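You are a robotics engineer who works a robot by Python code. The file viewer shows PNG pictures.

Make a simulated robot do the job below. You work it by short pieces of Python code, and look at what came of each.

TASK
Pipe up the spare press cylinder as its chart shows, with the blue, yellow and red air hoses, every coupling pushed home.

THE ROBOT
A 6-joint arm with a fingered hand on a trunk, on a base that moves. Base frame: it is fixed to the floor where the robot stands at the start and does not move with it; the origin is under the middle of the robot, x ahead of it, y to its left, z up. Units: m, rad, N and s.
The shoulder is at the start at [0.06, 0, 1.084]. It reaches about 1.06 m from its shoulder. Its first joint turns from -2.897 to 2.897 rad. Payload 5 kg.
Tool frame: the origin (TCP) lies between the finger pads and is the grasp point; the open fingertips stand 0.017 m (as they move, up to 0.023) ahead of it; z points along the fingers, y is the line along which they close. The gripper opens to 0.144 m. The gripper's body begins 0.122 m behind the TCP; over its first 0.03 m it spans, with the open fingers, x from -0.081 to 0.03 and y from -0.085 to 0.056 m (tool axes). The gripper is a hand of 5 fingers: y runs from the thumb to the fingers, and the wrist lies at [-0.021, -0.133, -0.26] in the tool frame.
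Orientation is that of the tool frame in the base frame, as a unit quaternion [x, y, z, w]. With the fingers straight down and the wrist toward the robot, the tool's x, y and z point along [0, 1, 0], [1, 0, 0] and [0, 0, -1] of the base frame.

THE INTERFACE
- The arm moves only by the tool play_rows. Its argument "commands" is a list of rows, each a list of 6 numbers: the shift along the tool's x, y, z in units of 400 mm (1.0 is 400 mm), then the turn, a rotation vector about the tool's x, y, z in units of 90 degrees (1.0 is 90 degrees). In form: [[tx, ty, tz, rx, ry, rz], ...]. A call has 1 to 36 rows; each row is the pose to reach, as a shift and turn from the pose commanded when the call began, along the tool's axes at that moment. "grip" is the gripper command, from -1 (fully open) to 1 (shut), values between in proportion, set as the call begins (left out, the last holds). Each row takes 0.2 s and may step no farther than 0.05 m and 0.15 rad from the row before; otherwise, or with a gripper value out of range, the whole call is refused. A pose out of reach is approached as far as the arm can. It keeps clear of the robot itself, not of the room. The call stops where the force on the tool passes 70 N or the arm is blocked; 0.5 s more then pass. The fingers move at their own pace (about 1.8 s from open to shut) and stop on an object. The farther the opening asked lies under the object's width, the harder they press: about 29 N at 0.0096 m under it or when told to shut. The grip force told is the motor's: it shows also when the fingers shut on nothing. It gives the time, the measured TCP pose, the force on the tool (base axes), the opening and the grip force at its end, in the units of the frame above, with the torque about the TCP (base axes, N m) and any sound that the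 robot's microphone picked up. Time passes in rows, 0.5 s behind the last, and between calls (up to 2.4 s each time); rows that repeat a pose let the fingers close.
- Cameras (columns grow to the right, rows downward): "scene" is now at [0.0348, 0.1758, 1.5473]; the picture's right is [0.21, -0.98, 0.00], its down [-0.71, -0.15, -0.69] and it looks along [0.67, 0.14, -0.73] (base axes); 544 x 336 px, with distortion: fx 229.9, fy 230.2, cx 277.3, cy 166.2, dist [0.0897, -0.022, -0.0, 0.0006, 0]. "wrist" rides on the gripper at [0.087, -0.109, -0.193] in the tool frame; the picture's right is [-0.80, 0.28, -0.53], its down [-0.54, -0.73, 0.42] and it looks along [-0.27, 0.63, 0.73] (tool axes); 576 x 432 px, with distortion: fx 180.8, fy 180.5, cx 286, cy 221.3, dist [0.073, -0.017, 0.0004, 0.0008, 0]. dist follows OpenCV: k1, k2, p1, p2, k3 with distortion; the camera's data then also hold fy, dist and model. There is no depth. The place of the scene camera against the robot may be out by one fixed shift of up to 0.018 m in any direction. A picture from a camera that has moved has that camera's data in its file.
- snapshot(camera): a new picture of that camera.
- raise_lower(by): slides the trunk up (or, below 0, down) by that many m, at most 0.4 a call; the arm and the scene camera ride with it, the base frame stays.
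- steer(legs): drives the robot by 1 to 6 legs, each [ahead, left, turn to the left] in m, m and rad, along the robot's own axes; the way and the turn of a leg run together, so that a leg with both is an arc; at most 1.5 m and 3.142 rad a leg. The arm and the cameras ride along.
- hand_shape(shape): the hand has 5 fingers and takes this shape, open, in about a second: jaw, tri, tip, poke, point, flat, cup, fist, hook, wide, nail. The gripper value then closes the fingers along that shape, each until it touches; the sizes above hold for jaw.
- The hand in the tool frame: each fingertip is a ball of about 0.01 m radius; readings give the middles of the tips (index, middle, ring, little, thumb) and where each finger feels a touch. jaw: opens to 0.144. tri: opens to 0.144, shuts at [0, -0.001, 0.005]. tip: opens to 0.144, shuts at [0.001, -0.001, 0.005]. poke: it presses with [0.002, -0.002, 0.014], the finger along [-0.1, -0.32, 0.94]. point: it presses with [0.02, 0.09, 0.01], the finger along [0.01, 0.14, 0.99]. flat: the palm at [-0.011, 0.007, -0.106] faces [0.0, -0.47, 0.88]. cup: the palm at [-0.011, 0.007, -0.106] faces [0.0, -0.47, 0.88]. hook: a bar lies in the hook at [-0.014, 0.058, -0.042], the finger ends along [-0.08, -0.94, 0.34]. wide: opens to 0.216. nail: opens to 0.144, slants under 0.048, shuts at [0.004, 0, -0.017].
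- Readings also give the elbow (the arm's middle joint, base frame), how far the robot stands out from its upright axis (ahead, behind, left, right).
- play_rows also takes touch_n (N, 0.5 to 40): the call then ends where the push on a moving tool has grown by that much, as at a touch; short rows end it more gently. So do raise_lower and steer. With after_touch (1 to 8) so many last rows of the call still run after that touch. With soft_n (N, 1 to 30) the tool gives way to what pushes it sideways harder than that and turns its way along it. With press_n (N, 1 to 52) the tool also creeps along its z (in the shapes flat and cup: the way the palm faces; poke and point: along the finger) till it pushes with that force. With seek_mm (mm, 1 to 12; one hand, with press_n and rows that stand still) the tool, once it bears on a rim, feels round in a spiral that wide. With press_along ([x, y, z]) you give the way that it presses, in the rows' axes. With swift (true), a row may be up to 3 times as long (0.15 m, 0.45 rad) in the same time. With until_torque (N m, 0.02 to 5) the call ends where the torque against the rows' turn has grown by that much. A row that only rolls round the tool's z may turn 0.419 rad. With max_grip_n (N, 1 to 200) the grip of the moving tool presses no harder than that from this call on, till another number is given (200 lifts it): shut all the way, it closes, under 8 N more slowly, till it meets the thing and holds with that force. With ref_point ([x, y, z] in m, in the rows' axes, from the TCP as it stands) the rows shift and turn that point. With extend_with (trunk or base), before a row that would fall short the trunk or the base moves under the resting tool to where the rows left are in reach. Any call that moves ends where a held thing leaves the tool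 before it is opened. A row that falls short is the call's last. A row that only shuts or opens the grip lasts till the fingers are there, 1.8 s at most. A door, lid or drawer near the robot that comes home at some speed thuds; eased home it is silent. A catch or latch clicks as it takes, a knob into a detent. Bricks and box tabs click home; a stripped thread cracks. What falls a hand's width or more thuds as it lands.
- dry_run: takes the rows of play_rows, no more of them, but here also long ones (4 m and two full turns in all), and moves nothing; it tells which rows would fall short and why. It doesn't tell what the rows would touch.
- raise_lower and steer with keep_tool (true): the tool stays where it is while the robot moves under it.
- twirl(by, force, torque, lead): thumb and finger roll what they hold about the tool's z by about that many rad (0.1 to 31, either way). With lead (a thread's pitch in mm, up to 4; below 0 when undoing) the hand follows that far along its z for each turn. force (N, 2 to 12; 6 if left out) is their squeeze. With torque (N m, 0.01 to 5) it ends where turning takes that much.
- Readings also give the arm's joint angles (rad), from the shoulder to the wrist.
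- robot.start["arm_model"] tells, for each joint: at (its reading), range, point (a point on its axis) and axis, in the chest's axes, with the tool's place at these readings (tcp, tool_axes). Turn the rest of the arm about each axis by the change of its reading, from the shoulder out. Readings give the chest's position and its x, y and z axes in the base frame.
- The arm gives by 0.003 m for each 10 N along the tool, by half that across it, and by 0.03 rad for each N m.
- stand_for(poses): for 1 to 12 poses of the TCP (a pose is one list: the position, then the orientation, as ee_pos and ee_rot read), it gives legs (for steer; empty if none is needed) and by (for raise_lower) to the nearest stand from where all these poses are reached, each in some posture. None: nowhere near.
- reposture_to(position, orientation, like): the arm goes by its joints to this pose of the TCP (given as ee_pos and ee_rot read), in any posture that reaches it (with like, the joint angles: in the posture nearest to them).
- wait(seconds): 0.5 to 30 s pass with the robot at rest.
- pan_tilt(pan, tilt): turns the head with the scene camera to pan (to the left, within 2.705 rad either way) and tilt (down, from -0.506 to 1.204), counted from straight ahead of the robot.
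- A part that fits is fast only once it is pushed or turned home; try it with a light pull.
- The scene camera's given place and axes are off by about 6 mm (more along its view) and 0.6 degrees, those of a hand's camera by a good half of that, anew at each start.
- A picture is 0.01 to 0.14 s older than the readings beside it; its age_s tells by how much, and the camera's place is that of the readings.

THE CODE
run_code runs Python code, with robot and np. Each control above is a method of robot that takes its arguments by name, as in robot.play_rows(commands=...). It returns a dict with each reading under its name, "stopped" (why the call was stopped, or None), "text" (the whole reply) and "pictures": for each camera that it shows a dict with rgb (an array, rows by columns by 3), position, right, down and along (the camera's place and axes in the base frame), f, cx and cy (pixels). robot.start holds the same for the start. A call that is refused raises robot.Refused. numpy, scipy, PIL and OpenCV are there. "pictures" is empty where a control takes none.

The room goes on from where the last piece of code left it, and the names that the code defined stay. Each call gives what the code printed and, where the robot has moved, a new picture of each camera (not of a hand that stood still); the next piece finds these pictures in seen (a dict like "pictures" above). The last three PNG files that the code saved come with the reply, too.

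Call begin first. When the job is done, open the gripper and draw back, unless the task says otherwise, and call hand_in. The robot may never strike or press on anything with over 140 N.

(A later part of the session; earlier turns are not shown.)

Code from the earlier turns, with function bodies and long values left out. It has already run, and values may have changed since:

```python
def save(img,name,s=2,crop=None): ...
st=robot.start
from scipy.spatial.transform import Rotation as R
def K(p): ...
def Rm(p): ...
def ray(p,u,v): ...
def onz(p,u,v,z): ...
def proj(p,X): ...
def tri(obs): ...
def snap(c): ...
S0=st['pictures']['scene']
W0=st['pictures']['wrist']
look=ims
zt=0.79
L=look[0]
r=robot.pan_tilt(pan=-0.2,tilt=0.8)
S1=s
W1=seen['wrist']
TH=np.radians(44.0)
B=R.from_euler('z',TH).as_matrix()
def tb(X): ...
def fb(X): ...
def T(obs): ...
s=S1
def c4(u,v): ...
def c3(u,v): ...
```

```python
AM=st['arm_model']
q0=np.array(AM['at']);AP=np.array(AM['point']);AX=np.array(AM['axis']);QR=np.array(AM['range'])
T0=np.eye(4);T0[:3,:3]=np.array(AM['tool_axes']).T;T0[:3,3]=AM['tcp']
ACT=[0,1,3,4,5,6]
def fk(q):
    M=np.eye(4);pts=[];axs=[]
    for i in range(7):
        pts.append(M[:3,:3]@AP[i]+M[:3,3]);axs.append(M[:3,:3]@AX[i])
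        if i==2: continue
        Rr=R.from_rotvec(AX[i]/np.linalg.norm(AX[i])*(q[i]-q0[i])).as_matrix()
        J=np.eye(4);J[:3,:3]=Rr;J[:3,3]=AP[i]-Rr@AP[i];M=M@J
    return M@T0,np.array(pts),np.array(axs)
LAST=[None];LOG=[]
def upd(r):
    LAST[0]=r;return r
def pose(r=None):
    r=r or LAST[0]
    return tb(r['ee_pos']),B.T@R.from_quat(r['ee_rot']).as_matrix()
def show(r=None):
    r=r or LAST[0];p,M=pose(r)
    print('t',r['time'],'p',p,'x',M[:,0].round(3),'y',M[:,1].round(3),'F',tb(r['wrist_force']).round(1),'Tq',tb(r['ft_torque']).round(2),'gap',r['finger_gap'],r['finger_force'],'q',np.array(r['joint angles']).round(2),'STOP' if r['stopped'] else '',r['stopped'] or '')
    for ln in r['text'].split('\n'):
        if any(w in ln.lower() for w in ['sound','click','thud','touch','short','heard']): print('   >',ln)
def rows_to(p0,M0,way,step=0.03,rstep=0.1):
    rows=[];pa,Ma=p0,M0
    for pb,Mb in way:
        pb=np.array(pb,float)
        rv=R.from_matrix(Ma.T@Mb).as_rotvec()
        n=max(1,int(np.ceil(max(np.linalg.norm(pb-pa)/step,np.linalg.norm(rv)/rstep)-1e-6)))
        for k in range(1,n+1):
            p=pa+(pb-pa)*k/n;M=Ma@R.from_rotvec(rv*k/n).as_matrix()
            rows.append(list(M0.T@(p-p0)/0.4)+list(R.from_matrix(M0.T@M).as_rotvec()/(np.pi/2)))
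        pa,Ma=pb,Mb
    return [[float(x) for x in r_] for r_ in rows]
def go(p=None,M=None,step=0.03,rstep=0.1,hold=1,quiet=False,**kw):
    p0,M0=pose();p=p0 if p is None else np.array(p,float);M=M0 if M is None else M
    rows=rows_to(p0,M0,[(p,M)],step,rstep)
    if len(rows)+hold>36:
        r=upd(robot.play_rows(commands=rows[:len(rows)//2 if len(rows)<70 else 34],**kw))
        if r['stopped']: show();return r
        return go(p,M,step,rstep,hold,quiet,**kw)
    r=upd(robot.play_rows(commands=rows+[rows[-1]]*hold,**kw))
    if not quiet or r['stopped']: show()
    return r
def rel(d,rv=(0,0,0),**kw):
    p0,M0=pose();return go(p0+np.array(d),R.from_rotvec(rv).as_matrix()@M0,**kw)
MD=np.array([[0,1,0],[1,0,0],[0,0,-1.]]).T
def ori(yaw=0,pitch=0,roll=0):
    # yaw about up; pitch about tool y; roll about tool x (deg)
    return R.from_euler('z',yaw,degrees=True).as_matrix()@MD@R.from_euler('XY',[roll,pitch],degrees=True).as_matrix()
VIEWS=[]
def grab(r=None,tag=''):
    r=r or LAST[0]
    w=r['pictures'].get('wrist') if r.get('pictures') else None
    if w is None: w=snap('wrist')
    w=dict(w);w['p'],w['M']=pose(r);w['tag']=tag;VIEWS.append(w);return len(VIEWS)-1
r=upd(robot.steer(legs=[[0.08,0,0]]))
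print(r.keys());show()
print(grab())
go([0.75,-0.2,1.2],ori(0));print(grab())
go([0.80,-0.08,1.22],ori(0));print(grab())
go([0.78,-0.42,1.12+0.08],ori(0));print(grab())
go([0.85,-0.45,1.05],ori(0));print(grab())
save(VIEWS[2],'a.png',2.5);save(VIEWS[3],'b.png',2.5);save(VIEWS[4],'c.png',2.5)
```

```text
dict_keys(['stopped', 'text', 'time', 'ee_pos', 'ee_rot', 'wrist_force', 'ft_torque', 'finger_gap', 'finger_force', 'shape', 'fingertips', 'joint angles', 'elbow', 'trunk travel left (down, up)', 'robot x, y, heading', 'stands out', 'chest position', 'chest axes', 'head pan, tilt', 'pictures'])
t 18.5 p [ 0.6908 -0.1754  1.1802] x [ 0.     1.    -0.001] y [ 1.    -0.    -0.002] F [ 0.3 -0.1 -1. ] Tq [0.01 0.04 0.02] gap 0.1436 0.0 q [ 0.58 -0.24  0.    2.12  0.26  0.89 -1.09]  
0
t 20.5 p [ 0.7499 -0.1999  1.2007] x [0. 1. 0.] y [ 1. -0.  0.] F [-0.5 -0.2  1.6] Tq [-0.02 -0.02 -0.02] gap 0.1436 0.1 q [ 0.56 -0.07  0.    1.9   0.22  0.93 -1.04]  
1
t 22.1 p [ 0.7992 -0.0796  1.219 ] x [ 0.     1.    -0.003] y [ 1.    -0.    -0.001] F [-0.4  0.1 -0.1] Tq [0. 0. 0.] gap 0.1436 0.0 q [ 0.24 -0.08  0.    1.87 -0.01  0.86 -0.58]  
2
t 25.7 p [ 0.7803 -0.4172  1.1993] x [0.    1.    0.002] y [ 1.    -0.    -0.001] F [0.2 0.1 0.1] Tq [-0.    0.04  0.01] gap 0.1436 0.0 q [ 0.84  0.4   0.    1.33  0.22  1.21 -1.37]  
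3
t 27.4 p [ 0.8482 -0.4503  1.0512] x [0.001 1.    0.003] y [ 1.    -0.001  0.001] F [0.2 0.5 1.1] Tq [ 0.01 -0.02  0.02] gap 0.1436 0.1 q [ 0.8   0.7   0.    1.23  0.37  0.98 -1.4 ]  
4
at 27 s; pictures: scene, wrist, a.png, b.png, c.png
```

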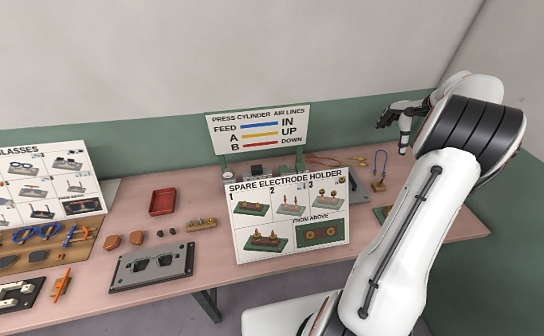

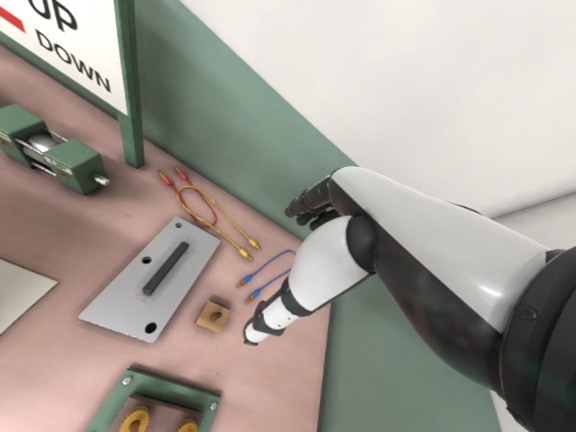

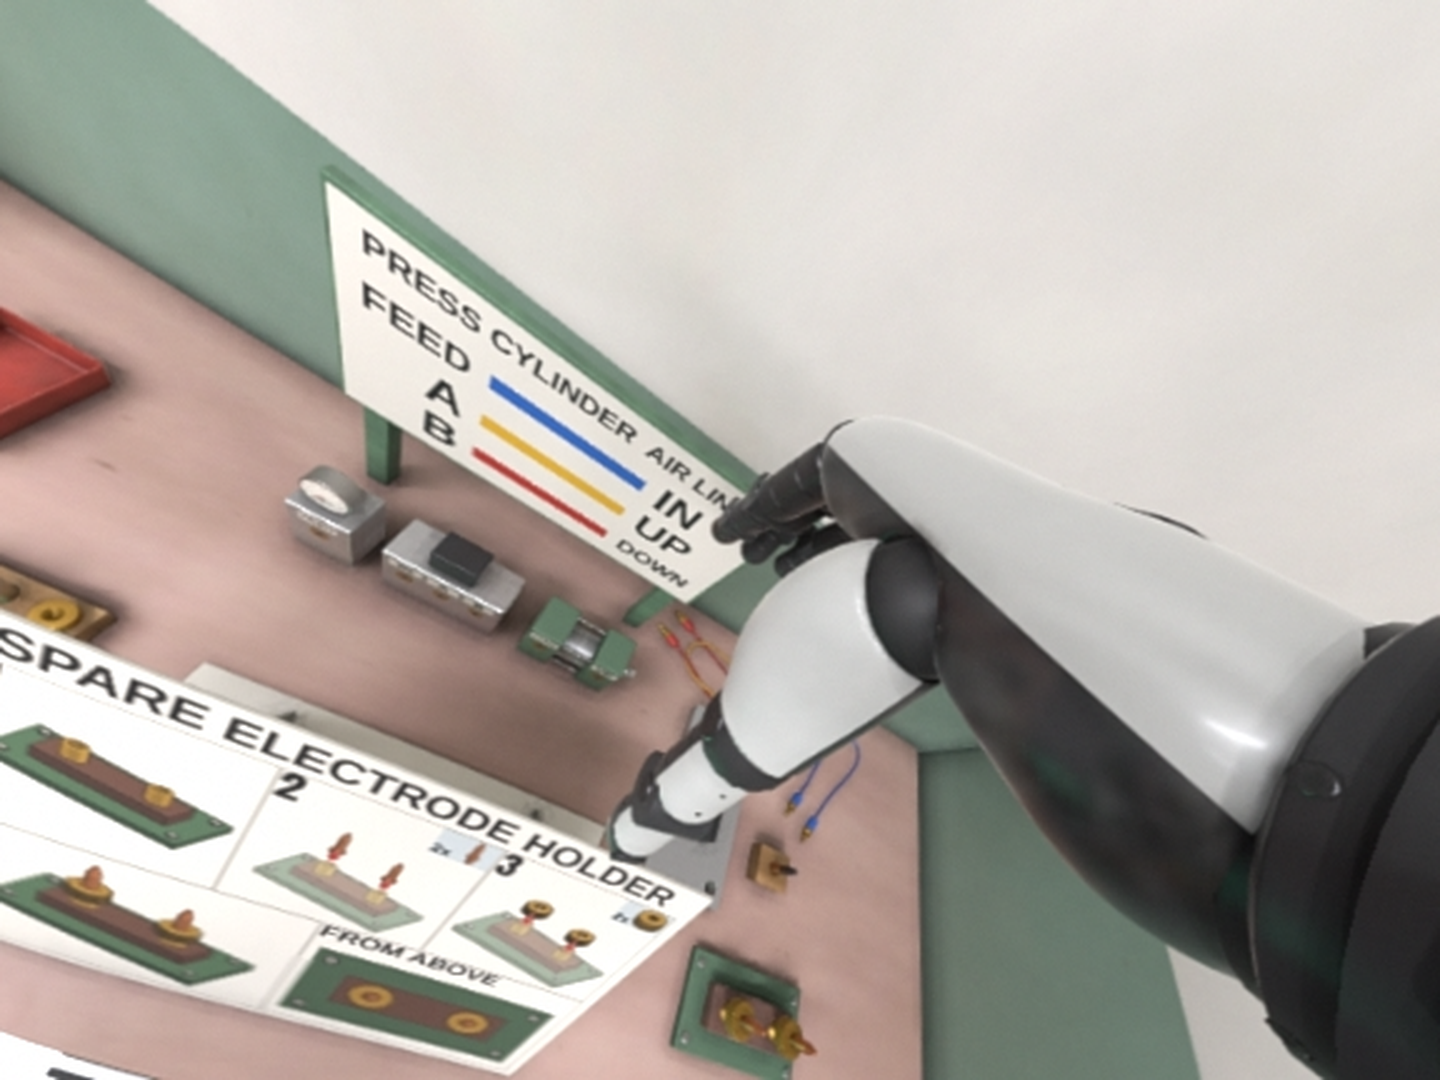

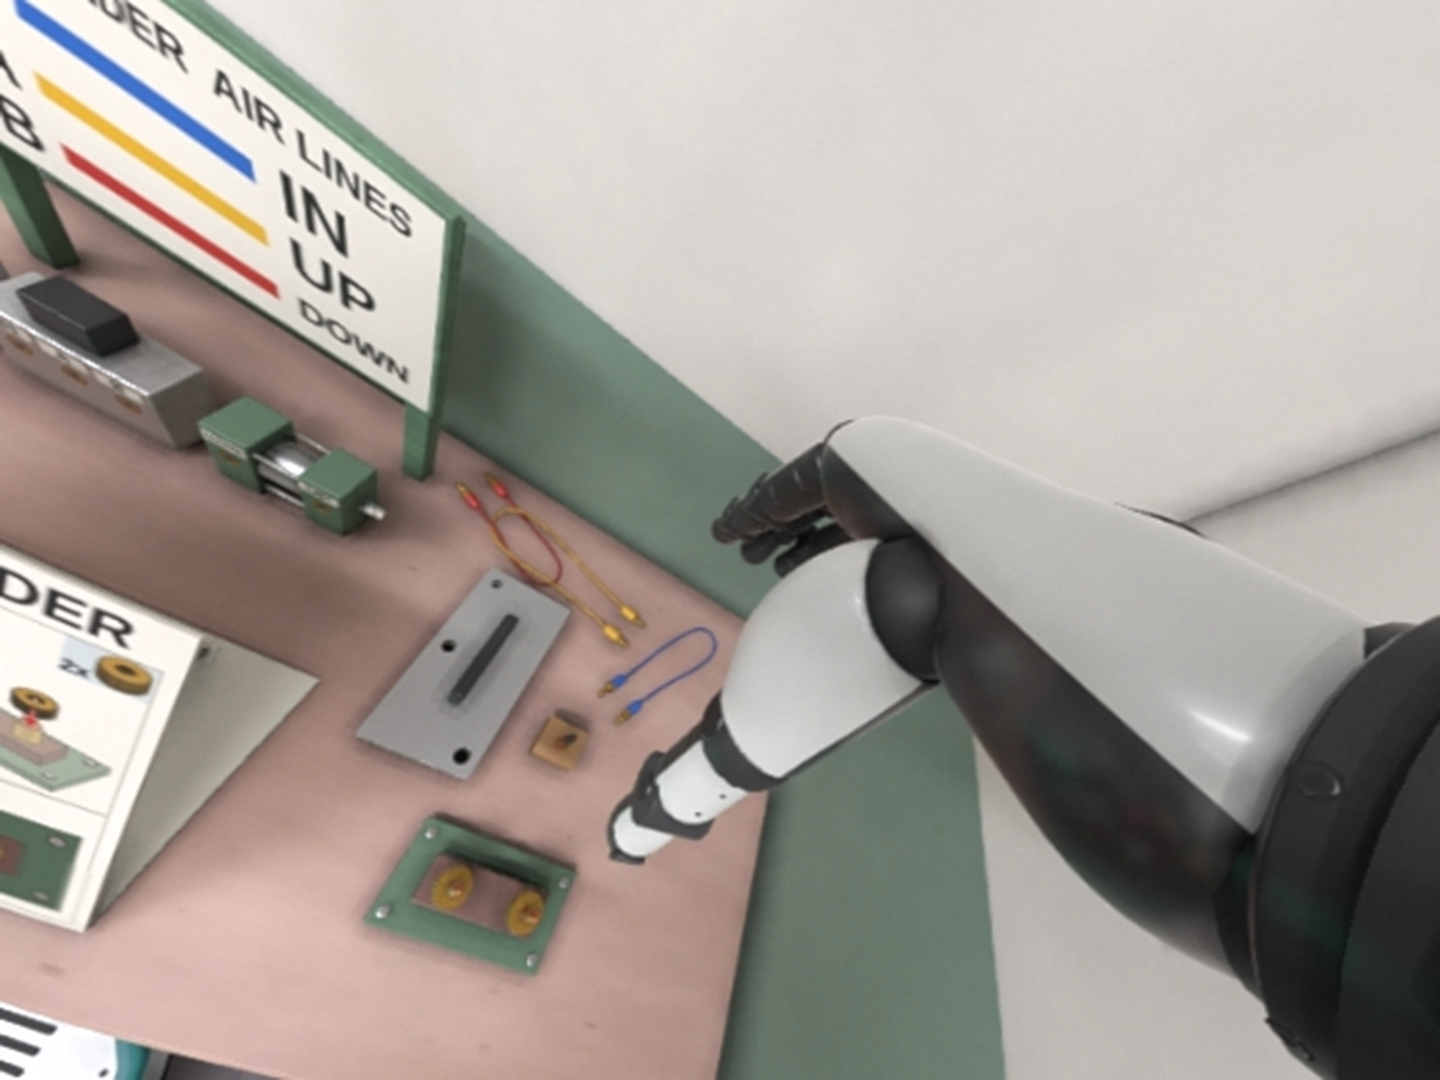

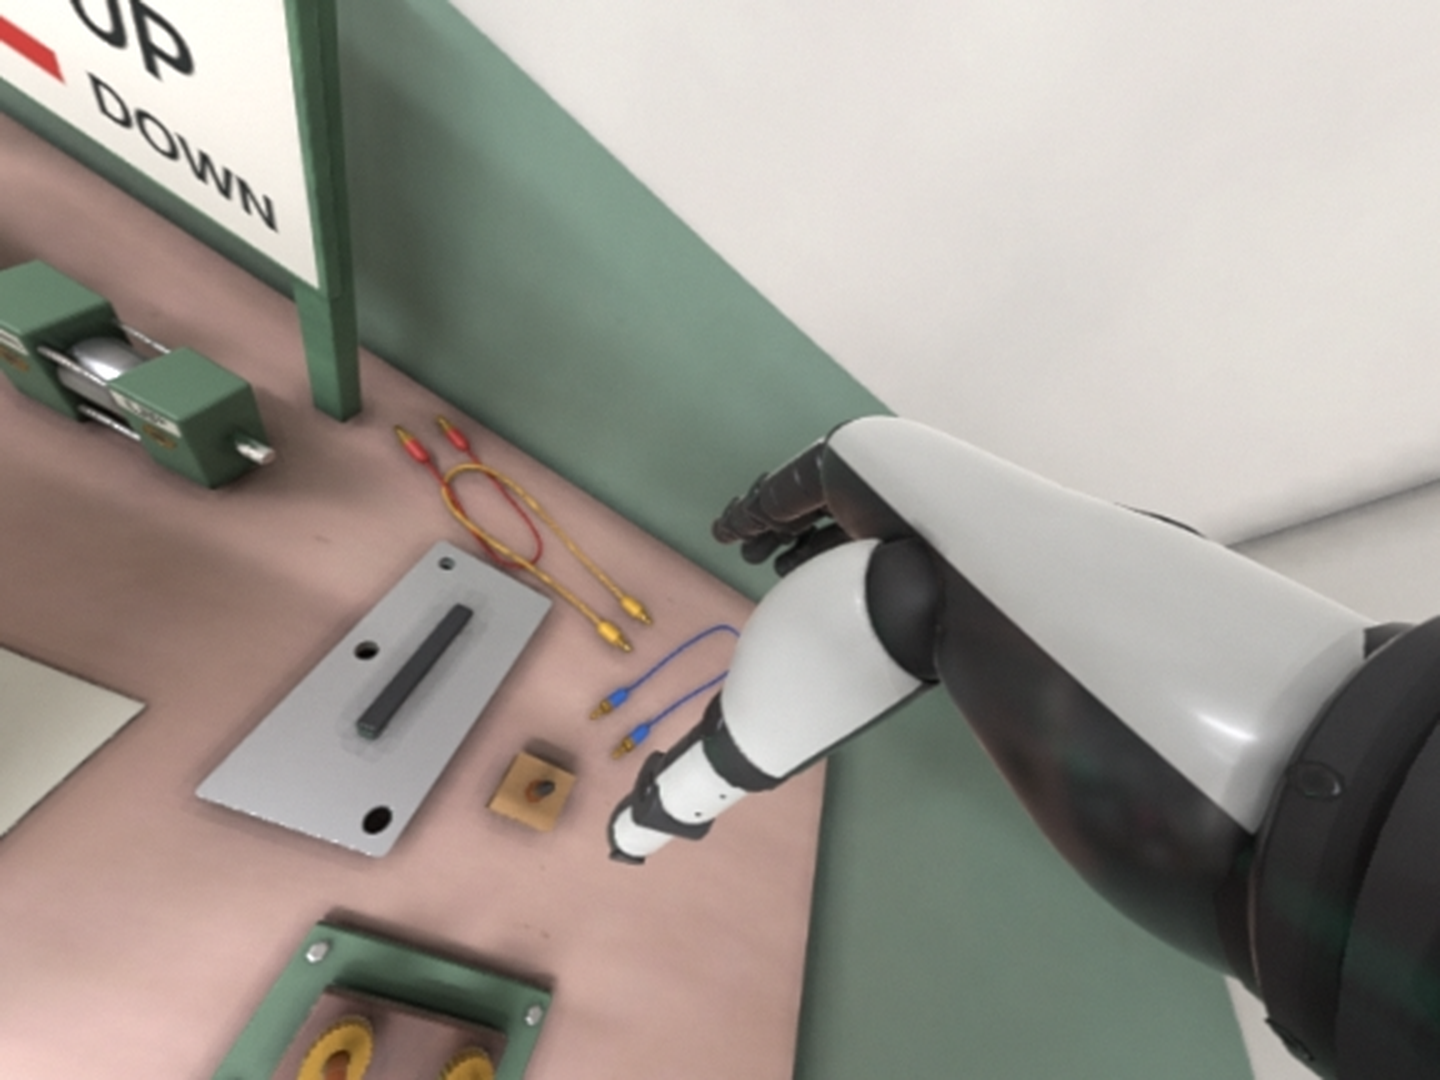

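```python
V=VIEWS
def c(u,v,s=2.5,o=(0,0)): return (o[0]+(u+.5)/s-.5,o[1]+(v+.5)/s-.5)
def TT(name,*obs):
    X,e=T([(V[i],*c(u,v)) for i,u,v in obs]);print(name,X,e);return X
TT('el TR',(2,714,895),(3,200,632))
TT('el BR',(2,511,1075),(3,84,931))
TT('el base back R',(3,318,681),(4,145,706))
TT('air BR',(2,685,602),(3,427,413),(4,319,290))
TT('air leg foot',(3,421,480),(4,344,421))
TT('rod end',(2,631,674),(3,378,513),(4,266,456))
TT('UP port',(3,318,507),(4,158,436))
TT('DOWN port',(3,231,457),(4,12,358))
TT('B port',(2,478,609),(3,128,403))
TT('A port',(2,441,589),(3,73,373))
TT('IN port',(2,405,569),(3,20,343))
TT('plate FL',(3,357,735),(4,196,795))
TT('plate BL',(3,492,568),(4,443,540))
TT('plate BR',(3,571,610),(4,552,600))
TT('plate hole',(3,460,756),(4,377,819))
TT('handle front',(3,454,700),(4,367,727))
TT('handle back',(3,513,615),(4,463,606))
TT('peg top',(3,572,738),(4,548,788))
TT('red1',(3,473,501),(4,415,450))
TT('red1 tip',(3,460,484),(4,397,428))
TT('red2',(3,499,490),(4,456,439))
TT('yel1',(3,612,633),(4,611,632))
TT('yel1 tip',(3,625,646),(4,631,650))
TT('yel2',(3,628,612),(4,634,607))
TT('blue1',(2,796,800),(3,617,681),(4,618,697))
TT('blue1 tip',(3,599,695),(4,591,718))
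TT('blue2',(2,811,824),(3,634,708),(4,639,734))
TT('blue2 tip',(3,617,722),(4,614,758))
print(T([(W1,*c(212,380,6,(110,80))),(V[2],*c(313,527))]))
print(T([(W1,52,94),(V[0],52,94)]))
save(V[0],'a.png',2.5);save(V[1],'b.png',2.5)
```

```text
el TR [ 0.7194 -0.211   1.0663] [0.0018 0.0018]
el BR [ 0.5693 -0.2134  0.8076] [0.0012 0.0012]
el base back R [ 0.7588 -0.2096  0.791 ] [0.0004 0.0004]
air BR [ 0.9855 -0.146   0.9523] [0.0023 0.0015 0.0008]
air leg foot [ 1.0073 -0.1341  0.7877] [0.0003 0.0003]
rod end [ 0.9168 -0.1511  0.8434] [0.0023 0.0031 0.0019]
UP port [ 0.8922 -0.1076  0.841 ] [0.0013 0.0013]
DOWN port [ 0.8934 -0.0286  0.8421] [0.0006 0.0006]
B port [0.8936 0.0477 0.8507] [0.0036 0.0036]
A port [0.8954 0.0915 0.847 ] [0.0038 0.0038]
IN port [0.8968 0.1323 0.8456] [0.0041 0.0041]
plate FL [ 0.7281 -0.2707  0.8118] [0.0002 0.0002]
plate BL [ 0.9419 -0.2685  0.8055] [0.0014 0.0014]
plate BR [ 0.9302 -0.3764  0.8342] [0.0005 0.0005]
plate hole [ 0.7459 -0.3614  0.7947] [0.0002 0.0002]
handle front [ 0.7878 -0.3219  0.8176] [0.0023 0.0023]
handle back [ 0.8796 -0.3225  0.8575] [0.0001 0.0001]
peg top [ 0.7944 -0.4485  0.8486] [0.0001 0.0001]
red1 [ 1.0008 -0.2021  0.8198] [0. 0.]
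red1 tip [ 1.0166 -0.1754  0.8119] [0.0005 0.0005]
red2 [ 1.0427 -0.2137  0.8092] [0.0004 0.0004]
yel1 [ 0.9754 -0.456   0.7397] [0.0013 0.0013]
yel1 tip [ 0.8009 -0.3964  1.1058] [0.0012 0.0012]
yel2 [ 0.9484 -0.4383  0.8702] [0.0023 0.0023]
blue1 [ 0.889  -0.4782  0.8091] [0.0009 0.0019 0.0011]
blue1 tip [ 0.8677 -0.4687  0.7883] [0.0003 0.0003]
blue2 [ 0.8695 -0.5144  0.8062] [0.0015 0.0016 0.0001]
blue2 tip [ 0.8375 -0.4951  0.8239] [0.0003 0.0003]
(array([0.9004, 0.2237, 0.8353]), array([0.0012, 0.0012]))
(array([-16.5405, -23.6577,  26.0604]), array([0.003, 0.003]))
at 27 s; pictures: a.png, b.png
```

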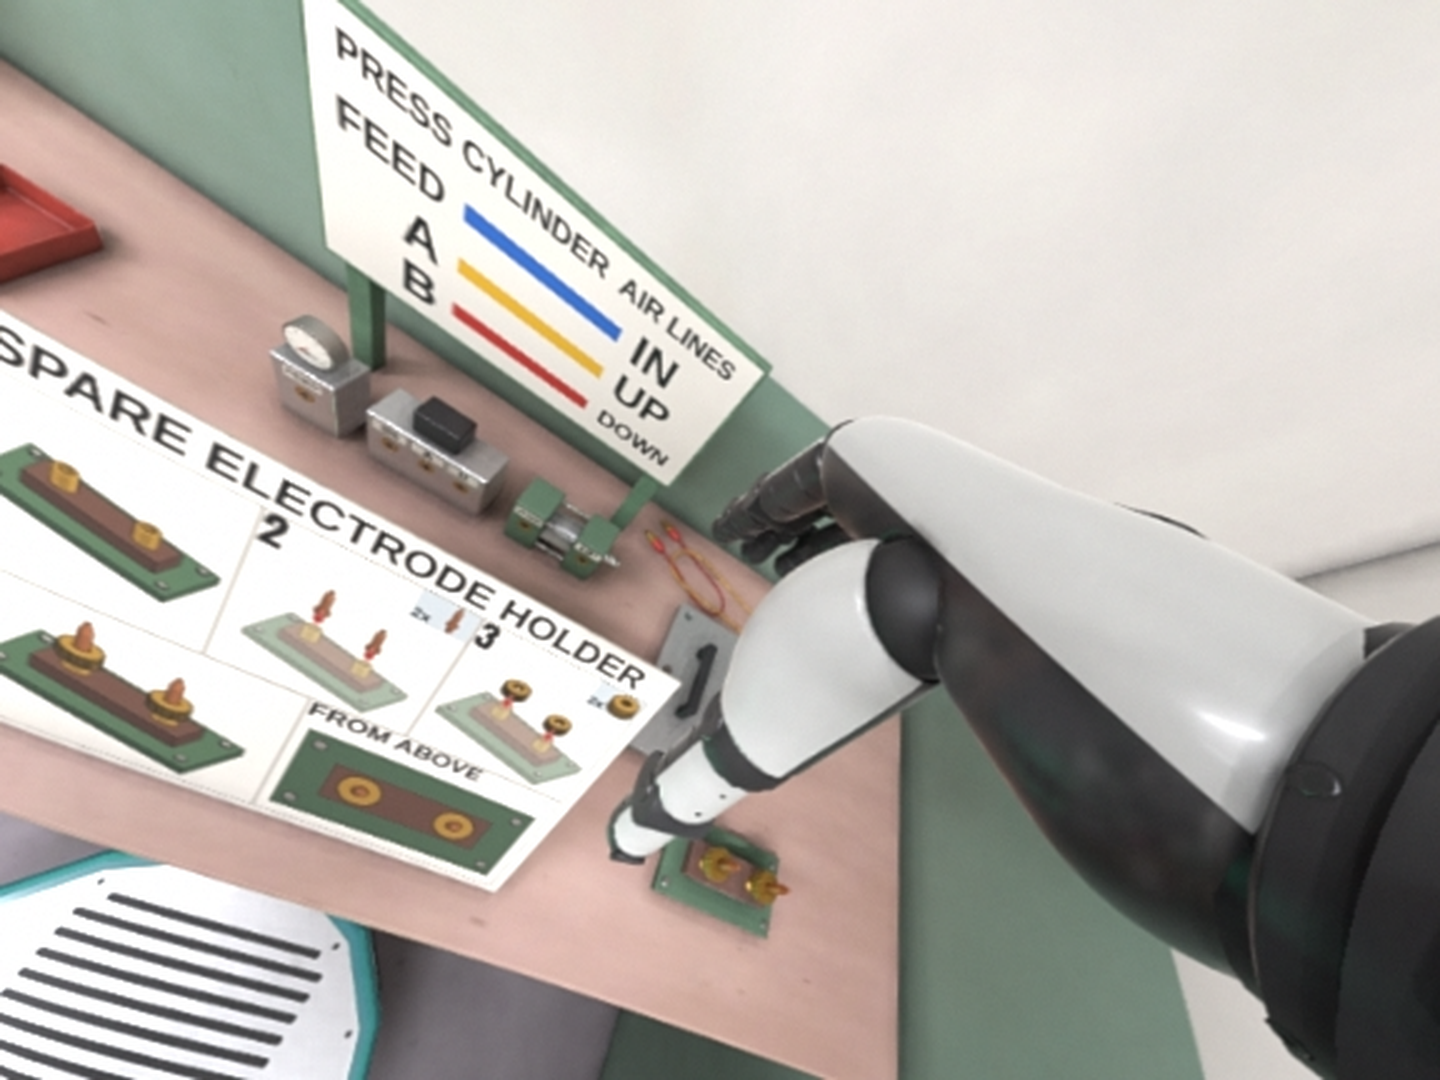

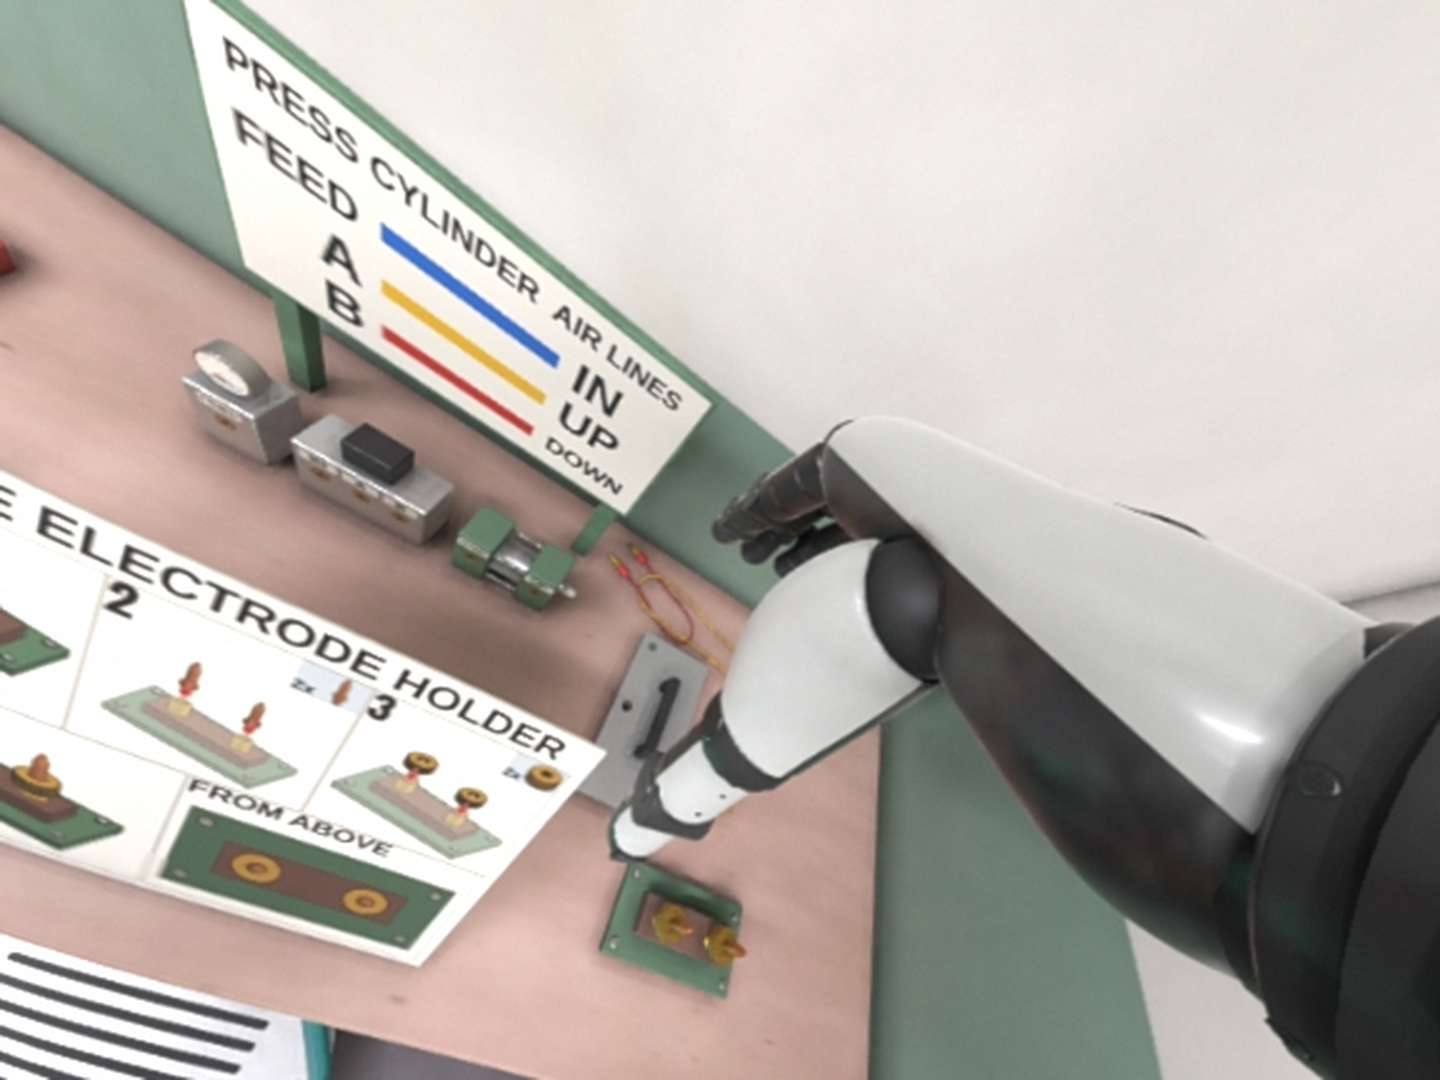

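```python
def gv(gap): return float(np.clip(1-2*gap/0.144,-1,1))
ims=[];ims2=[]
for sh in ['tip','tri','nail']:
    r=upd(robot.hand_shape(shape=sh));print(sh,r['fingertips'],r['finger_gap'])
    for g in [0.04,0.025,0.014]:
        r=upd(robot.play_rows(commands=[[0]*6]*3,grip=gv(g)));print(sh,g,r['finger_gap'],r['fingertips'])
    ims.append(r['pictures']['wrist']['rgb'][150:330,200:400] if 'wrist' in r['pictures'] else snap('wrist')['rgb'][150:330,200:400])
    ims2.append(snap('scene')['rgb'][70:170,360:460])
save(np.hstack(ims),'a.png',2.6);save(np.hstack(ims2),'b.png',5)
print(r['text'])
```

```text
tip [[-0.0002, 0.0816, 0.004], [-0.0131, -0.0056, -0.0651], [-0.036, -0.0097, -0.0757], [-0.0528, -0.0132, -0.0813], [-0.0003, -0.0827, 0.0037]] 0.1358
tip 0.04 0.0398 [[0.0004, 0.03, 0.0059], [-0.0112, -0.005, -0.0667], [-0.0355, -0.01, -0.0796], [-0.0518, -0.012, -0.0878], [-0.0003, -0.0314, 0.0041]]
tip 0.025 0.0254 [[0.0011, 0.022, 0.0053], [-0.0125, -0.0054, -0.0662], [-0.035, -0.0101, -0.0791], [-0.0523, -0.0125, -0.0882], [-0.0002, -0.0228, 0.0038]]
tip 0.014 0.0121 [[0.0007, 0.0162, 0.0063], [-0.0113, -0.0049, -0.0674], [-0.035, -0.0101, -0.0791], [-0.0516, -0.0126, -0.0879], [-0.0011, -0.0178, 0.0031]]
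tri [[0.0113, 0.0813, 0.005], [-0.0128, 0.0773, 0.0061], [-0.035, -0.0101, -0.0791], [-0.0516, -0.0126, -0.0879], [0.0004, -0.0824, 0.0028]] 0.1375
tri 0.04 0.0395 [[0.0115, 0.0302, 0.0066], [-0.0133, 0.0302, 0.0068], [-0.0353, -0.0102, -0.0782], [-0.0516, -0.0126, -0.0879], [0.0002, -0.0309, 0.0038]]
tri 0.025 0.0234 [[0.0123, 0.022, 0.0056], [-0.0133, 0.0226, 0.0065], [-0.0358, -0.0094, -0.0785], [-0.0516, -0.0126, -0.0879], [0.0007, -0.0239, 0.0038]]
tri 0.014 0.0125 [[0.0138, 0.0176, 0.0067], [-0.0116, 0.0169, 0.0057], [-0.0351, -0.0099, -0.079], [-0.0516, -0.0126, -0.0879], [-0.0008, -0.018, 0.0036]]
nail [[0.0004, 0.0797, 0.0045], [-0.0115, -0.0044, -0.0657], [-0.0351, -0.0099, -0.079], [-0.0516, -0.0126, -0.0879], [0.0003, -0.0814, 0.0031]] 0.1305
nail 0.04 0.0395 [[0.0019, 0.0303, -0.0167], [-0.0123, -0.0053, -0.0671], [-0.0351, -0.0099, -0.079], [-0.0507, -0.0116, -0.0872], [0.0023, -0.0303, -0.0186]]
nail 0.025 0.0265 [[0.003, 0.0232, -0.016], [-0.0123, -0.0053, -0.0671], [-0.0351, -0.0099, -0.079], [-0.0507, -0.0116, -0.0872], [0.0029, -0.0241, -0.0186]]
nail 0.014 0.0131 [[0.0042, 0.0171, -0.0162], [-0.0123, -0.0053, -0.0671], [-0.0351, -0.0099, -0.079], [-0.0523, -0.012, -0.0878], [0.0032, -0.0176, -0.0177]]
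time: 46.9
ee_pos: [0.9243, 0.2644, 1.0498]
ee_rot: [0.391, 0.92, 0.001, -0.001]
wrist_force: [-0.1, -0.9, -0.1]
mean force: [0.12, 0.15, -0.05]
ft_torque: [0.04, 0.0, 0.0]
finger_gap: 0.0131
finger_force: 0.1
shape: nail
fingertips: [[0.0042, 0.0171, -0.0162], [-0.0123, -0.0053, -0.0671], [-0.0351, -0.0099, -0.079], [-0.0523, -0.012, -0.0878], [0.0032, -0.0176, -0.0177]]
joint angles: [0.801, 0.7, 0.0, 1.23, 0.372, 0.972, -1.401]
elbow: [0.4487, 0.1719, 1.4186]
joints allow a turn about the tool's z of: [0.524, -0.698]
trunk travel left (down, up): [-0.582, 0.008]
robot x, y, heading: [0.1453, 0.1391, 0.767]
stands out: [0.729, 0.319, 0.319, 0.539]
chest position: [0.1449, 0.1373, 1.1724]
chest axes: [[0.7196, 0.6944, -0.0011], [-0.6944, 0.7196, 0.001], [0.0015, 0.0, 1.0]]
head pan, tilt: [-0.199, 0.798]
at 47 s; pictures: scene, wrist, a.png, b.png
```

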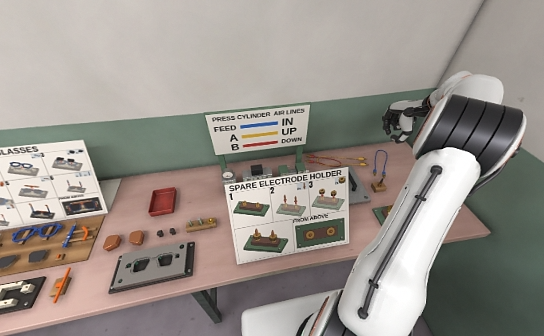

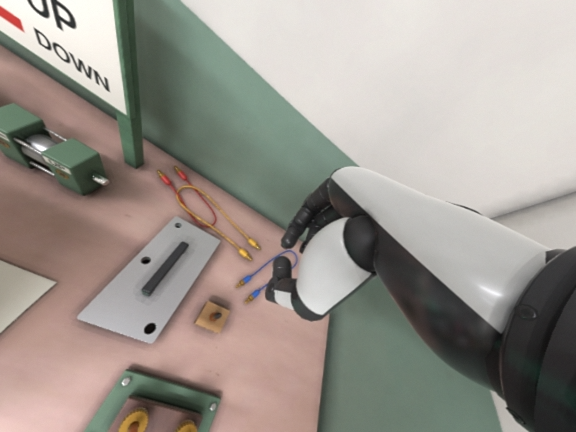

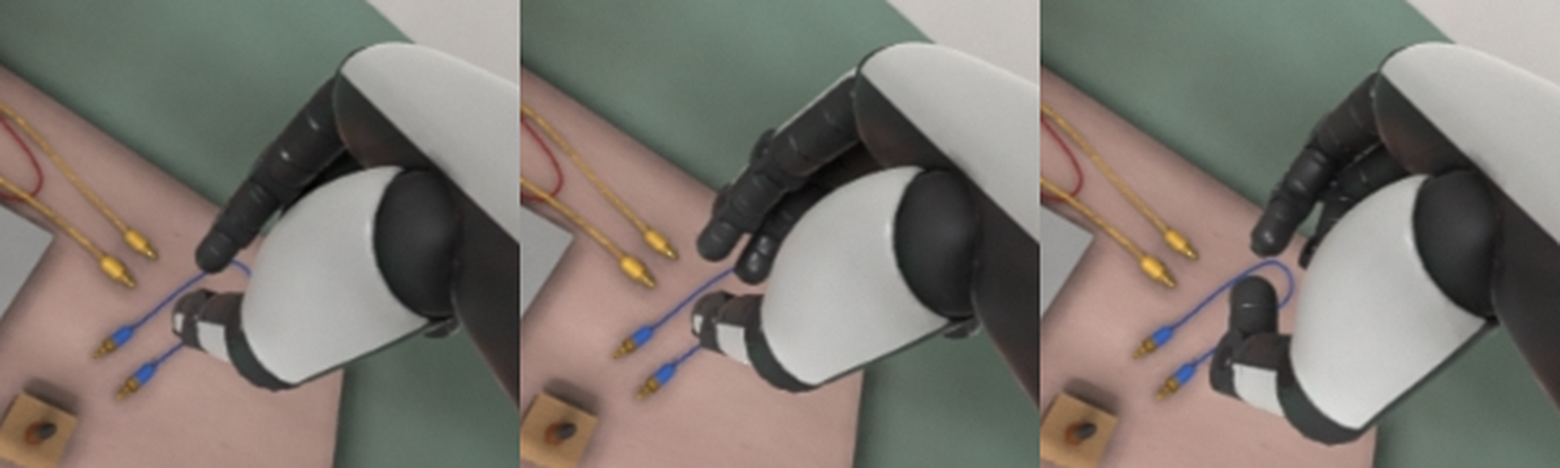

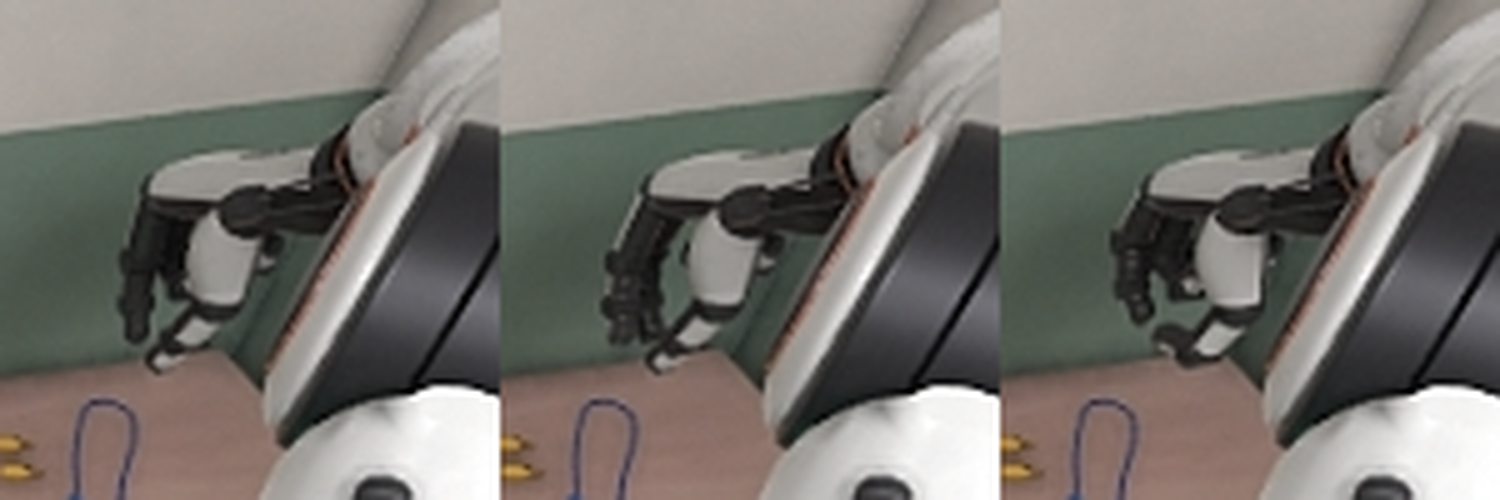

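```python
print('post back',tb(onz(W0,*c(612,880),0)),'post front',tb(onz(W0,*c(435,1000),0)),'leg foot',tb(onz(W0,*c(527,605),0)))
print('mid leg foot',tb(onz(S0,*c3(545,1000),0)),tb(onz(look[0],383/1.5,472/1.5,0)))
def chest(r=None):
    r=r or LAST[0];x,y,h=r['robot x, y, heading']
    return np.array([*tb([x,y,0])[:2],r['chest position'][2],h-TH])
print('chest',chest())
def CT(ch):
    M=np.eye(4);M[:3,:3]=R.from_euler('z',ch[3]).as_matrix();M[:3,3]=ch[:3];return M
def ik(p,M,q,ch,it=60):
    C=np.linalg.inv(CT(ch));pt=C[:3,:3]@p+C[:3,3];Mt=C[:3,:3]@M;q=np.array(q,float)
    for _ in range(it):
        Tt,pts,axs=fk(q)
        e=np.r_[pt-Tt[:3,3],0.3*R.from_matrix(Mt@Tt[:3,:3].T).as_rotvec()]
        if np.linalg.norm(e)<1e-4: break
        J=np.array([np.r_[np.cross(axs[i],Tt[:3,3]-pts[i]),0.3*axs[i]] for i in ACT]).T
        dq=J.T@np.linalg.solve(J@J.T+1e-4*np.eye(6),e)
        dq*=min(1,0.3/np.abs(dq).max());q[ACT]+=dq;q=np.clip(q,QR[:,0],QR[:,1])
    return q,np.linalg.norm(e)
def obox(cen,half,pitch=0): return (np.array(cen),np.array(half),R.from_euler('y',pitch).as_matrix())
def slab(a0,z0,a1,z1,l0,l1,th):
    return obox([(a0+a1)/2,(l0+l1)/2,(z0+z1)/2],[th/2,abs(l1-l0)/2,np.hypot(a1-a0,z1-z0)/2],np.arctan2(a1-a0,z1-z0))
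def abox(a0,a1,l0,l1,z0,z1): return obox([(a0+a1)/2,(l0+l1)/2,(z0+z1)/2],[abs(a1-a0)/2,abs(l1-l0)/2,abs(z1-z0)/2])
OB={'el':slab(0.572,0.80,0.724,1.068,-0.213,0.212,0.008),'air':slab(0.99,0.95,1.04,1.155,-0.15,0.262,0.014),
 'legs':abox(0.995,1.02,-0.14,0.25,0.79,0.96),'reg':abox(0.895,0.95,0.185,0.26,0.79,0.875),'gauge':abox(0.905,0.935,0.197,0.25,0.87,0.925),
 'valve':abox(0.893,0.95,0.02,0.16,0.79,0.875),'sol':abox(0.905,0.94,0.06,0.12,0.87,0.90),'cyl':abox(0.893,0.945,-0.155,-0.005,0.79,0.87),
 'wall':abox(1.11,1.3,-1,1,0,2),'rwall':abox(-1,1.3,-1,-0.775,0,2),'plate':abox(0.725,0.95,-0.38,-0.265,0.79,0.81),'handle':abox(0.78,0.9,-0.33,-0.315,0.8,0.85),
 'peg':abox(0.78,0.825,-0.475,-0.425,0.79,0.855),'holder':abox(0.6,0.69,-0.52,-0.35,0.79,0.87),'table':abox(0.54,1.11,-0.77,2,0.76,0.79)}
def seg(a,b,r,n,nm): return [(np.array(a)+(np.array(b)-np.array(a))*t,r,nm) for t in np.linspace(0,1,n)]
HS=seg([0,0.022,-0.005],[0.005,0.05,-0.055],0.012,4,'index')+seg([0.005,0.05,-0.055],[0.012,0.04,-0.105],0.014,3,'index')+seg([0,-0.022,-0.005],[0,-0.05,-0.03],0.012,3,'thumb')+seg([0,-0.05,-0.03],[0.005,-0.035,-0.12],0.024,4,'thumb2')\
 +seg([-0.015,0.03,-0.07],[-0.06,0.025,-0.08],0.024,3,'curl')+seg([-0.015,-0.005,-0.07],[-0.055,-0.01,-0.085],0.014,3,'curl')+seg([0.01,0.025,-0.115],[-0.06,0.02,-0.12],0.024,3,'knuck')+seg([0.0,-0.03,-0.15],[-0.05,-0.03,-0.15],0.034,2,'palm')\
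 +seg([-0.021,-0.07,-0.177],[-0.021,-0.133,-0.26],0.048,4,'flange')+[(np.array([0.087,-0.109,-0.193]),0.028,'cam')]
def clear(p,M,q,ch,skip=()):
    Tt,pts,axs=fk(q);C=CT(ch);w=lambda X:C[:3,:3]@X+C[:3,3]
    sp=[(p+M@x,r_,n) for x,r_,n in HS]+[(w(pts[5]),0.075,'wrist')]+seg(w(pts[5]),w(pts[4]),0.065,8,'fore')+seg(w(pts[1]),w(pts[3]),0.1,5,'upper')
    X=np.array([s[0] for s in sp]);rr=np.array([s[1] for s in sp]);out=[]
    for k,(cen,half,Rb) in OB.items():
        if k in skip: continue
        d=np.abs((X-cen)@Rb)-half;dist=np.linalg.norm(np.maximum(d,0),axis=1)+np.minimum(d.max(1),0)-rr
        i=dist.argmin();out.append((round(float(dist[i]),3),k,sp[i][2]))
    return sorted(out)
def check(way,ch=None,q=None,start=None,verbose=True,skip=('table',)):
    ch=chest() if ch is None else np.array(ch,float);q=np.array(LAST[0]['joint angles']) if q is None else q
    pa,Ma=start or pose();res=[]
    for pb,Mb in way:
        pb=np.array(pb,float);rv=R.from_matrix(Ma.T@Mb).as_rotvec();n=max(1,int(max(np.linalg.norm(pb-pa)/0.02,np.linalg.norm(rv)/0.08)));worst=[(9,)];we=0;m5=9
        for k in range(1,n+1):
            p=pa+(pb-pa)*k/n;M=Ma@R.from_rotvec(rv*k/n).as_matrix();q,e=ik(p,M,q,ch);we=max(we,e);m5=min(m5,abs(q[5]))
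            cl=clear(p,M,q,ch,skip)
            if cl[0][0]<worst[0][0]: worst=cl
        if verbose: print(pb,'err %.3f'%we,'q',q.round(2),'min|q6| %.2f'%m5,'worst',worst[:2],'end',cl[:2])
        res.append((we,worst[0][0]));pa,Ma=pb,Mb
    return q,res
q,e=ik(*pose(),LAST[0]['joint angles'],chest());print(q,e)
print('--- insertion poses')
for l in [0.22,0.09,-0.108]:
  for cl_ in [l-0.1,l+0.13,l+0.3]:
    for yaw in (-90,):
        ch=[0.22,cl_,1.175,0]
        qq,e=ik(np.array([0.8,l,1.2]),ori(0),q0,ch)
        print(l,cl_);check([([0.83,l,1.2],ori(yaw)),([0.835,l,0.83],ori(yaw)),([0.865,l,0.83],ori(yaw))],ch,qq,(np.array([0.8,l,1.2]),ori(0)))
```

```text
post back [-0.1042 -0.7493  0.    ] post front [-0.1116 -0.391   0.    ] leg foot [ 0.6108 -0.7096  0.    ]
mid leg foot [0.619  0.4124 0.    ] [0.6252 0.4183 0.    ]
chest [ 0.2011 -0.0009  1.1724 -0.0009]
[ 0.8045  0.7005  0.      1.2308  0.3686  0.9748 -1.404 ] 8.666527572264886e-06
--- insertion poses
0.22 0.12
[0.83 0.22 1.2 ] err 0.000 q [-0.42  0.38  0.    1.36 -1.29  2.07  1.3 ] min|q6| 0.82 worst [(0.136, 'el', 'thumb'), (0.192, 'air', 'index')] end [(0.161, 'el', 'index'), (0.165, 'wall', 'cam')]
[0.835 0.22  0.83 ] err 0.000 q [-0.41  0.85  0.    1.6  -1.03  1.29  2.06] min|q6| 1.29 worst [(0.022, 'el', 'curl'), (0.092, 'gauge', 'index')] end [(0.036, 'reg', 'thumb2'), (0.039, 'gauge', 'knuck')]
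[0.865 0.22  0.83 ] err 0.000 q [-0.39  0.9   0.    1.49 -1.04  1.33  2.  ] min|q6| 1.33 worst [(0.008, 'reg', 'thumb2'), (0.012, 'gauge', 'knuck')] end [(0.008, 'reg', 'thumb2'), (0.012, 'gauge', 'knuck')]
0.22 0.35
[0.83 0.22 1.2 ] err 0.000 q [-0.01  0.23  0.    1.55 -1.17  1.68  1.2 ] min|q6| 0.76 worst [(0.136, 'el', 'thumb'), (0.192, 'air', 'index')] end [(0.161, 'el', 'index'), (0.165, 'wall', 'cam')]
[0.835 0.22  0.83 ] err 0.000 q [-0.01  0.75  0.    1.79 -1.19  1.    2.03] min|q6| 1.00 worst [(0.022, 'el', 'curl'), (0.092, 'gauge', 'index')] end [(0.036, 'reg', 'thumb2'), (0.039, 'gauge', 'knuck')]
[0.865 0.22  0.83 ] err 0.000 q [-0.01  0.81  0.    1.68 -1.17  1.04  1.96] min|q6| 1.04 worst [(0.008, 'reg', 'thumb2'), (0.012, 'gauge', 'knuck')] end [(0.008, 'reg', 'thumb2'), (0.012, 'gauge', 'knuck')]
0.22 0.52
[0.83 0.22 1.2 ] err 0.000 q [ 0.3   0.31  0.    1.46 -1.08  1.46  1.02] min|q6| 0.78 worst [(0.136, 'el', 'thumb'), (0.192, 'air', 'index')] end [(0.161, 'el', 'index'), (0.165, 'wall', 'cam')]
[0.835 0.22  0.83 ] err 0.000 q [ 0.3   0.8   0.    1.69 -1.26  0.85  1.88] min|q6| 0.85 worst [(0.022, 'el', 'curl'), (0.092, 'gauge', 'index')] end [(0.036, 'reg', 'thumb2'), (0.039, 'gauge', 'knuck')]
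[0.865 0.22  0.83 ] err 0.000 q [ 0.29  0.86  0.    1.58 -1.22  0.9   1.8 ] min|q6| 0.90 worst [(0.008, 'reg', 'thumb2'), (0.012, 'gauge', 'knuck')] end [(0.008, 'reg', 'thumb2'), (0.012, 'gauge', 'knuck')]
0.09 -0.010000000000000009
[0.83 0.09 1.2 ] err 0.000 q [-0.42  0.38  0.    1.36 -1.29  2.07  1.3 ] min|q6| 0.82 worst [(0.135, 'el', 'thumb'), (0.192, 'air', 'index')] end [(0.161, 'el', 'index'), (0.165, 'wall', 'cam')]
[0.835 0.09  0.83 ] err 0.000 q [-0.41  0.85  0.    1.6  -1.03  1.29  2.06] min|q6| 1.29 worst [(0.015, 'el', 'wrist'), (0.034, 'valve', 'thumb2')] end [(0.015, 'el', 'wrist'), (0.034, 'valve', 'thumb2')]
[0.865 0.09  0.83 ] err 0.000 q [-0.39  0.9   0.    1.49 -1.04  1.33  2.  ] min|q6| 1.33 worst [(0.004, 'valve', 'thumb2'), (0.017, 'sol', 'thumb2')] end [(0.004, 'valve', 'thumb2'), (0.017, 'sol', 'thumb2')]
0.09 0.22
[0.83 0.09 1.2 ] err 0.000 q [-0.01  0.23  0.    1.55 -1.17  1.68  1.2 ] min|q6| 0.76 worst [(0.135, 'el', 'thumb'), (0.192, 'air', 'index')] end [(0.161, 'el', 'index'), (0.165, 'wall', 'cam')]
[0.835 0.09  0.83 ] err 0.000 q [-0.01  0.75  0.    1.79 -1.19  1.    2.03] min|q6| 1.00 worst [(0.015, 'el', 'wrist'), (0.034, 'valve', 'thumb2')] end [(0.015, 'el', 'wrist'), (0.034, 'valve', 'thumb2')]
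[0.865 0.09  0.83 ] err 0.000 q [-0.01  0.81  0.    1.68 -1.17  1.04  1.96] min|q6| 1.04 worst [(0.004, 'valve', 'thumb2'), (0.017, 'sol', 'thumb2')] end [(0.004, 'valve', 'thumb2'), (0.017, 'sol', 'thumb2')]
0.09 0.39
[0.83 0.09 1.2 ] err 0.000 q [ 0.3   0.31  0.    1.46 -1.08  1.46  1.02] min|q6| 0.78 worst [(0.135, 'el', 'thumb'), (0.192, 'air', 'index')] end [(0.161, 'el', 'index'), (0.165, 'wall', 'cam')]
[0.835 0.09  0.83 ] err 0.000 q [ 0.3   0.8   0.    1.69 -1.26  0.85  1.88] min|q6| 0.85 worst [(0.015, 'el', 'wrist'), (0.034, 'valve', 'thumb2')] end [(0.015, 'el', 'wrist'), (0.034, 'valve', 'thumb2')]
[0.865 0.09  0.83 ] err 0.000 q [ 0.29  0.86  0.    1.58 -1.22  0.9   1.8 ] min|q6| 0.90 worst [(0.004, 'valve', 'thumb2'), (0.017, 'sol', 'thumb2')] end [(0.004, 'valve', 'thumb2'), (0.017, 'sol', 'thumb2')]
-0.108 -0.20800000000000002
[ 0.83  -0.108  1.2  ] err 0.000 q [-0.42  0.38  0.    1.36 -1.29  2.07  1.3 ] min|q6| 0.82 worst [(0.135, 'el', 'thumb'), (0.192, 'air', 'index')] end [(0.161, 'el', 'index'), (0.165, 'wall', 'cam')]
[ 0.835 -0.108  0.83 ] err 0.000 q [-0.41  0.85  0.    1.6  -1.03  1.29  2.06] min|q6| 1.29 worst [(0.015, 'el', 'wrist'), (0.034, 'cyl', 'thumb2')] end [(0.015, 'el', 'wrist'), (0.034, 'cyl', 'thumb2')]
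[ 0.865 -0.108  0.83 ] err 0.000 q [-0.39  0.9   0.    1.49 -1.04  1.33  2.  ] min|q6| 1.33 worst [(0.004, 'cyl', 'thumb2'), (0.019, 'air', 'cam')] end [(0.004, 'cyl', 'thumb2'), (0.019, 'air', 'cam')]
-0.108 0.022000000000000006
[ 0.83  -0.108  1.2  ] err 0.000 q [-0.01  0.23  0.    1.55 -1.17  1.68  1.2 ] min|q6| 0.76 worst [(0.135, 'el', 'thumb'), (0.192, 'air', 'index')] end [(0.161, 'el', 'index'), (0.165, 'wall', 'cam')]
[ 0.835 -0.108  0.83 ] err 0.000 q [-0.01  0.75  0.    1.79 -1.19  1.    2.03] min|q6| 1.00 worst [(0.015, 'el', 'wrist'), (0.034, 'cyl', 'thumb2')] end [(0.015, 'el', 'wrist'), (0.034, 'cyl', 'thumb2')]
[ 0.865 -0.108  0.83 ] err 0.000 q [-0.01  0.81  0.    1.68 -1.17  1.04  1.96] min|q6| 1.04 worst [(0.004, 'cyl', 'thumb2'), (0.019, 'air', 'cam')] end [(0.004, 'cyl', 'thumb2'), (0.019, 'air', 'cam')]
-0.108 0.192
[ 0.83  -0.108  1.2  ] err 0.000 q [ 0.3   0.31  0.    1.46 -1.08  1.46  1.02] min|q6| 0.78 worst [(0.135, 'el', 'thumb'), (0.192, 'air', 'index')] end [(0.161, 'el', 'index'), (0.165, 'wall', 'cam')]
[ 0.835 -0.108  0.83 ] err 0.000 q [ 0.3   0.8   0.    1.69 -1.26  0.85  1.88] min|q6| 0.85 worst [(0.015, 'el', 'wrist'), (0.034, 'cyl', 'thumb2')] end [(0.015, 'el', 'wrist'), (0.034, 'cyl', 'thumb2')]
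[ 0.865 -0.108  0.83 ] err 0.000 q [ 0.29  0.86  0.    1.58 -1.22  0.9   1.8 ] min|q6| 0.90 worst [(0.004, 'cyl', 'thumb2'), (0.019, 'air', 'cam')] end [(0.004, 'cyl', 'thumb2'), (0.019, 'air', 'cam')]
at 47 s; pictures: none, as the robot has not moved
```

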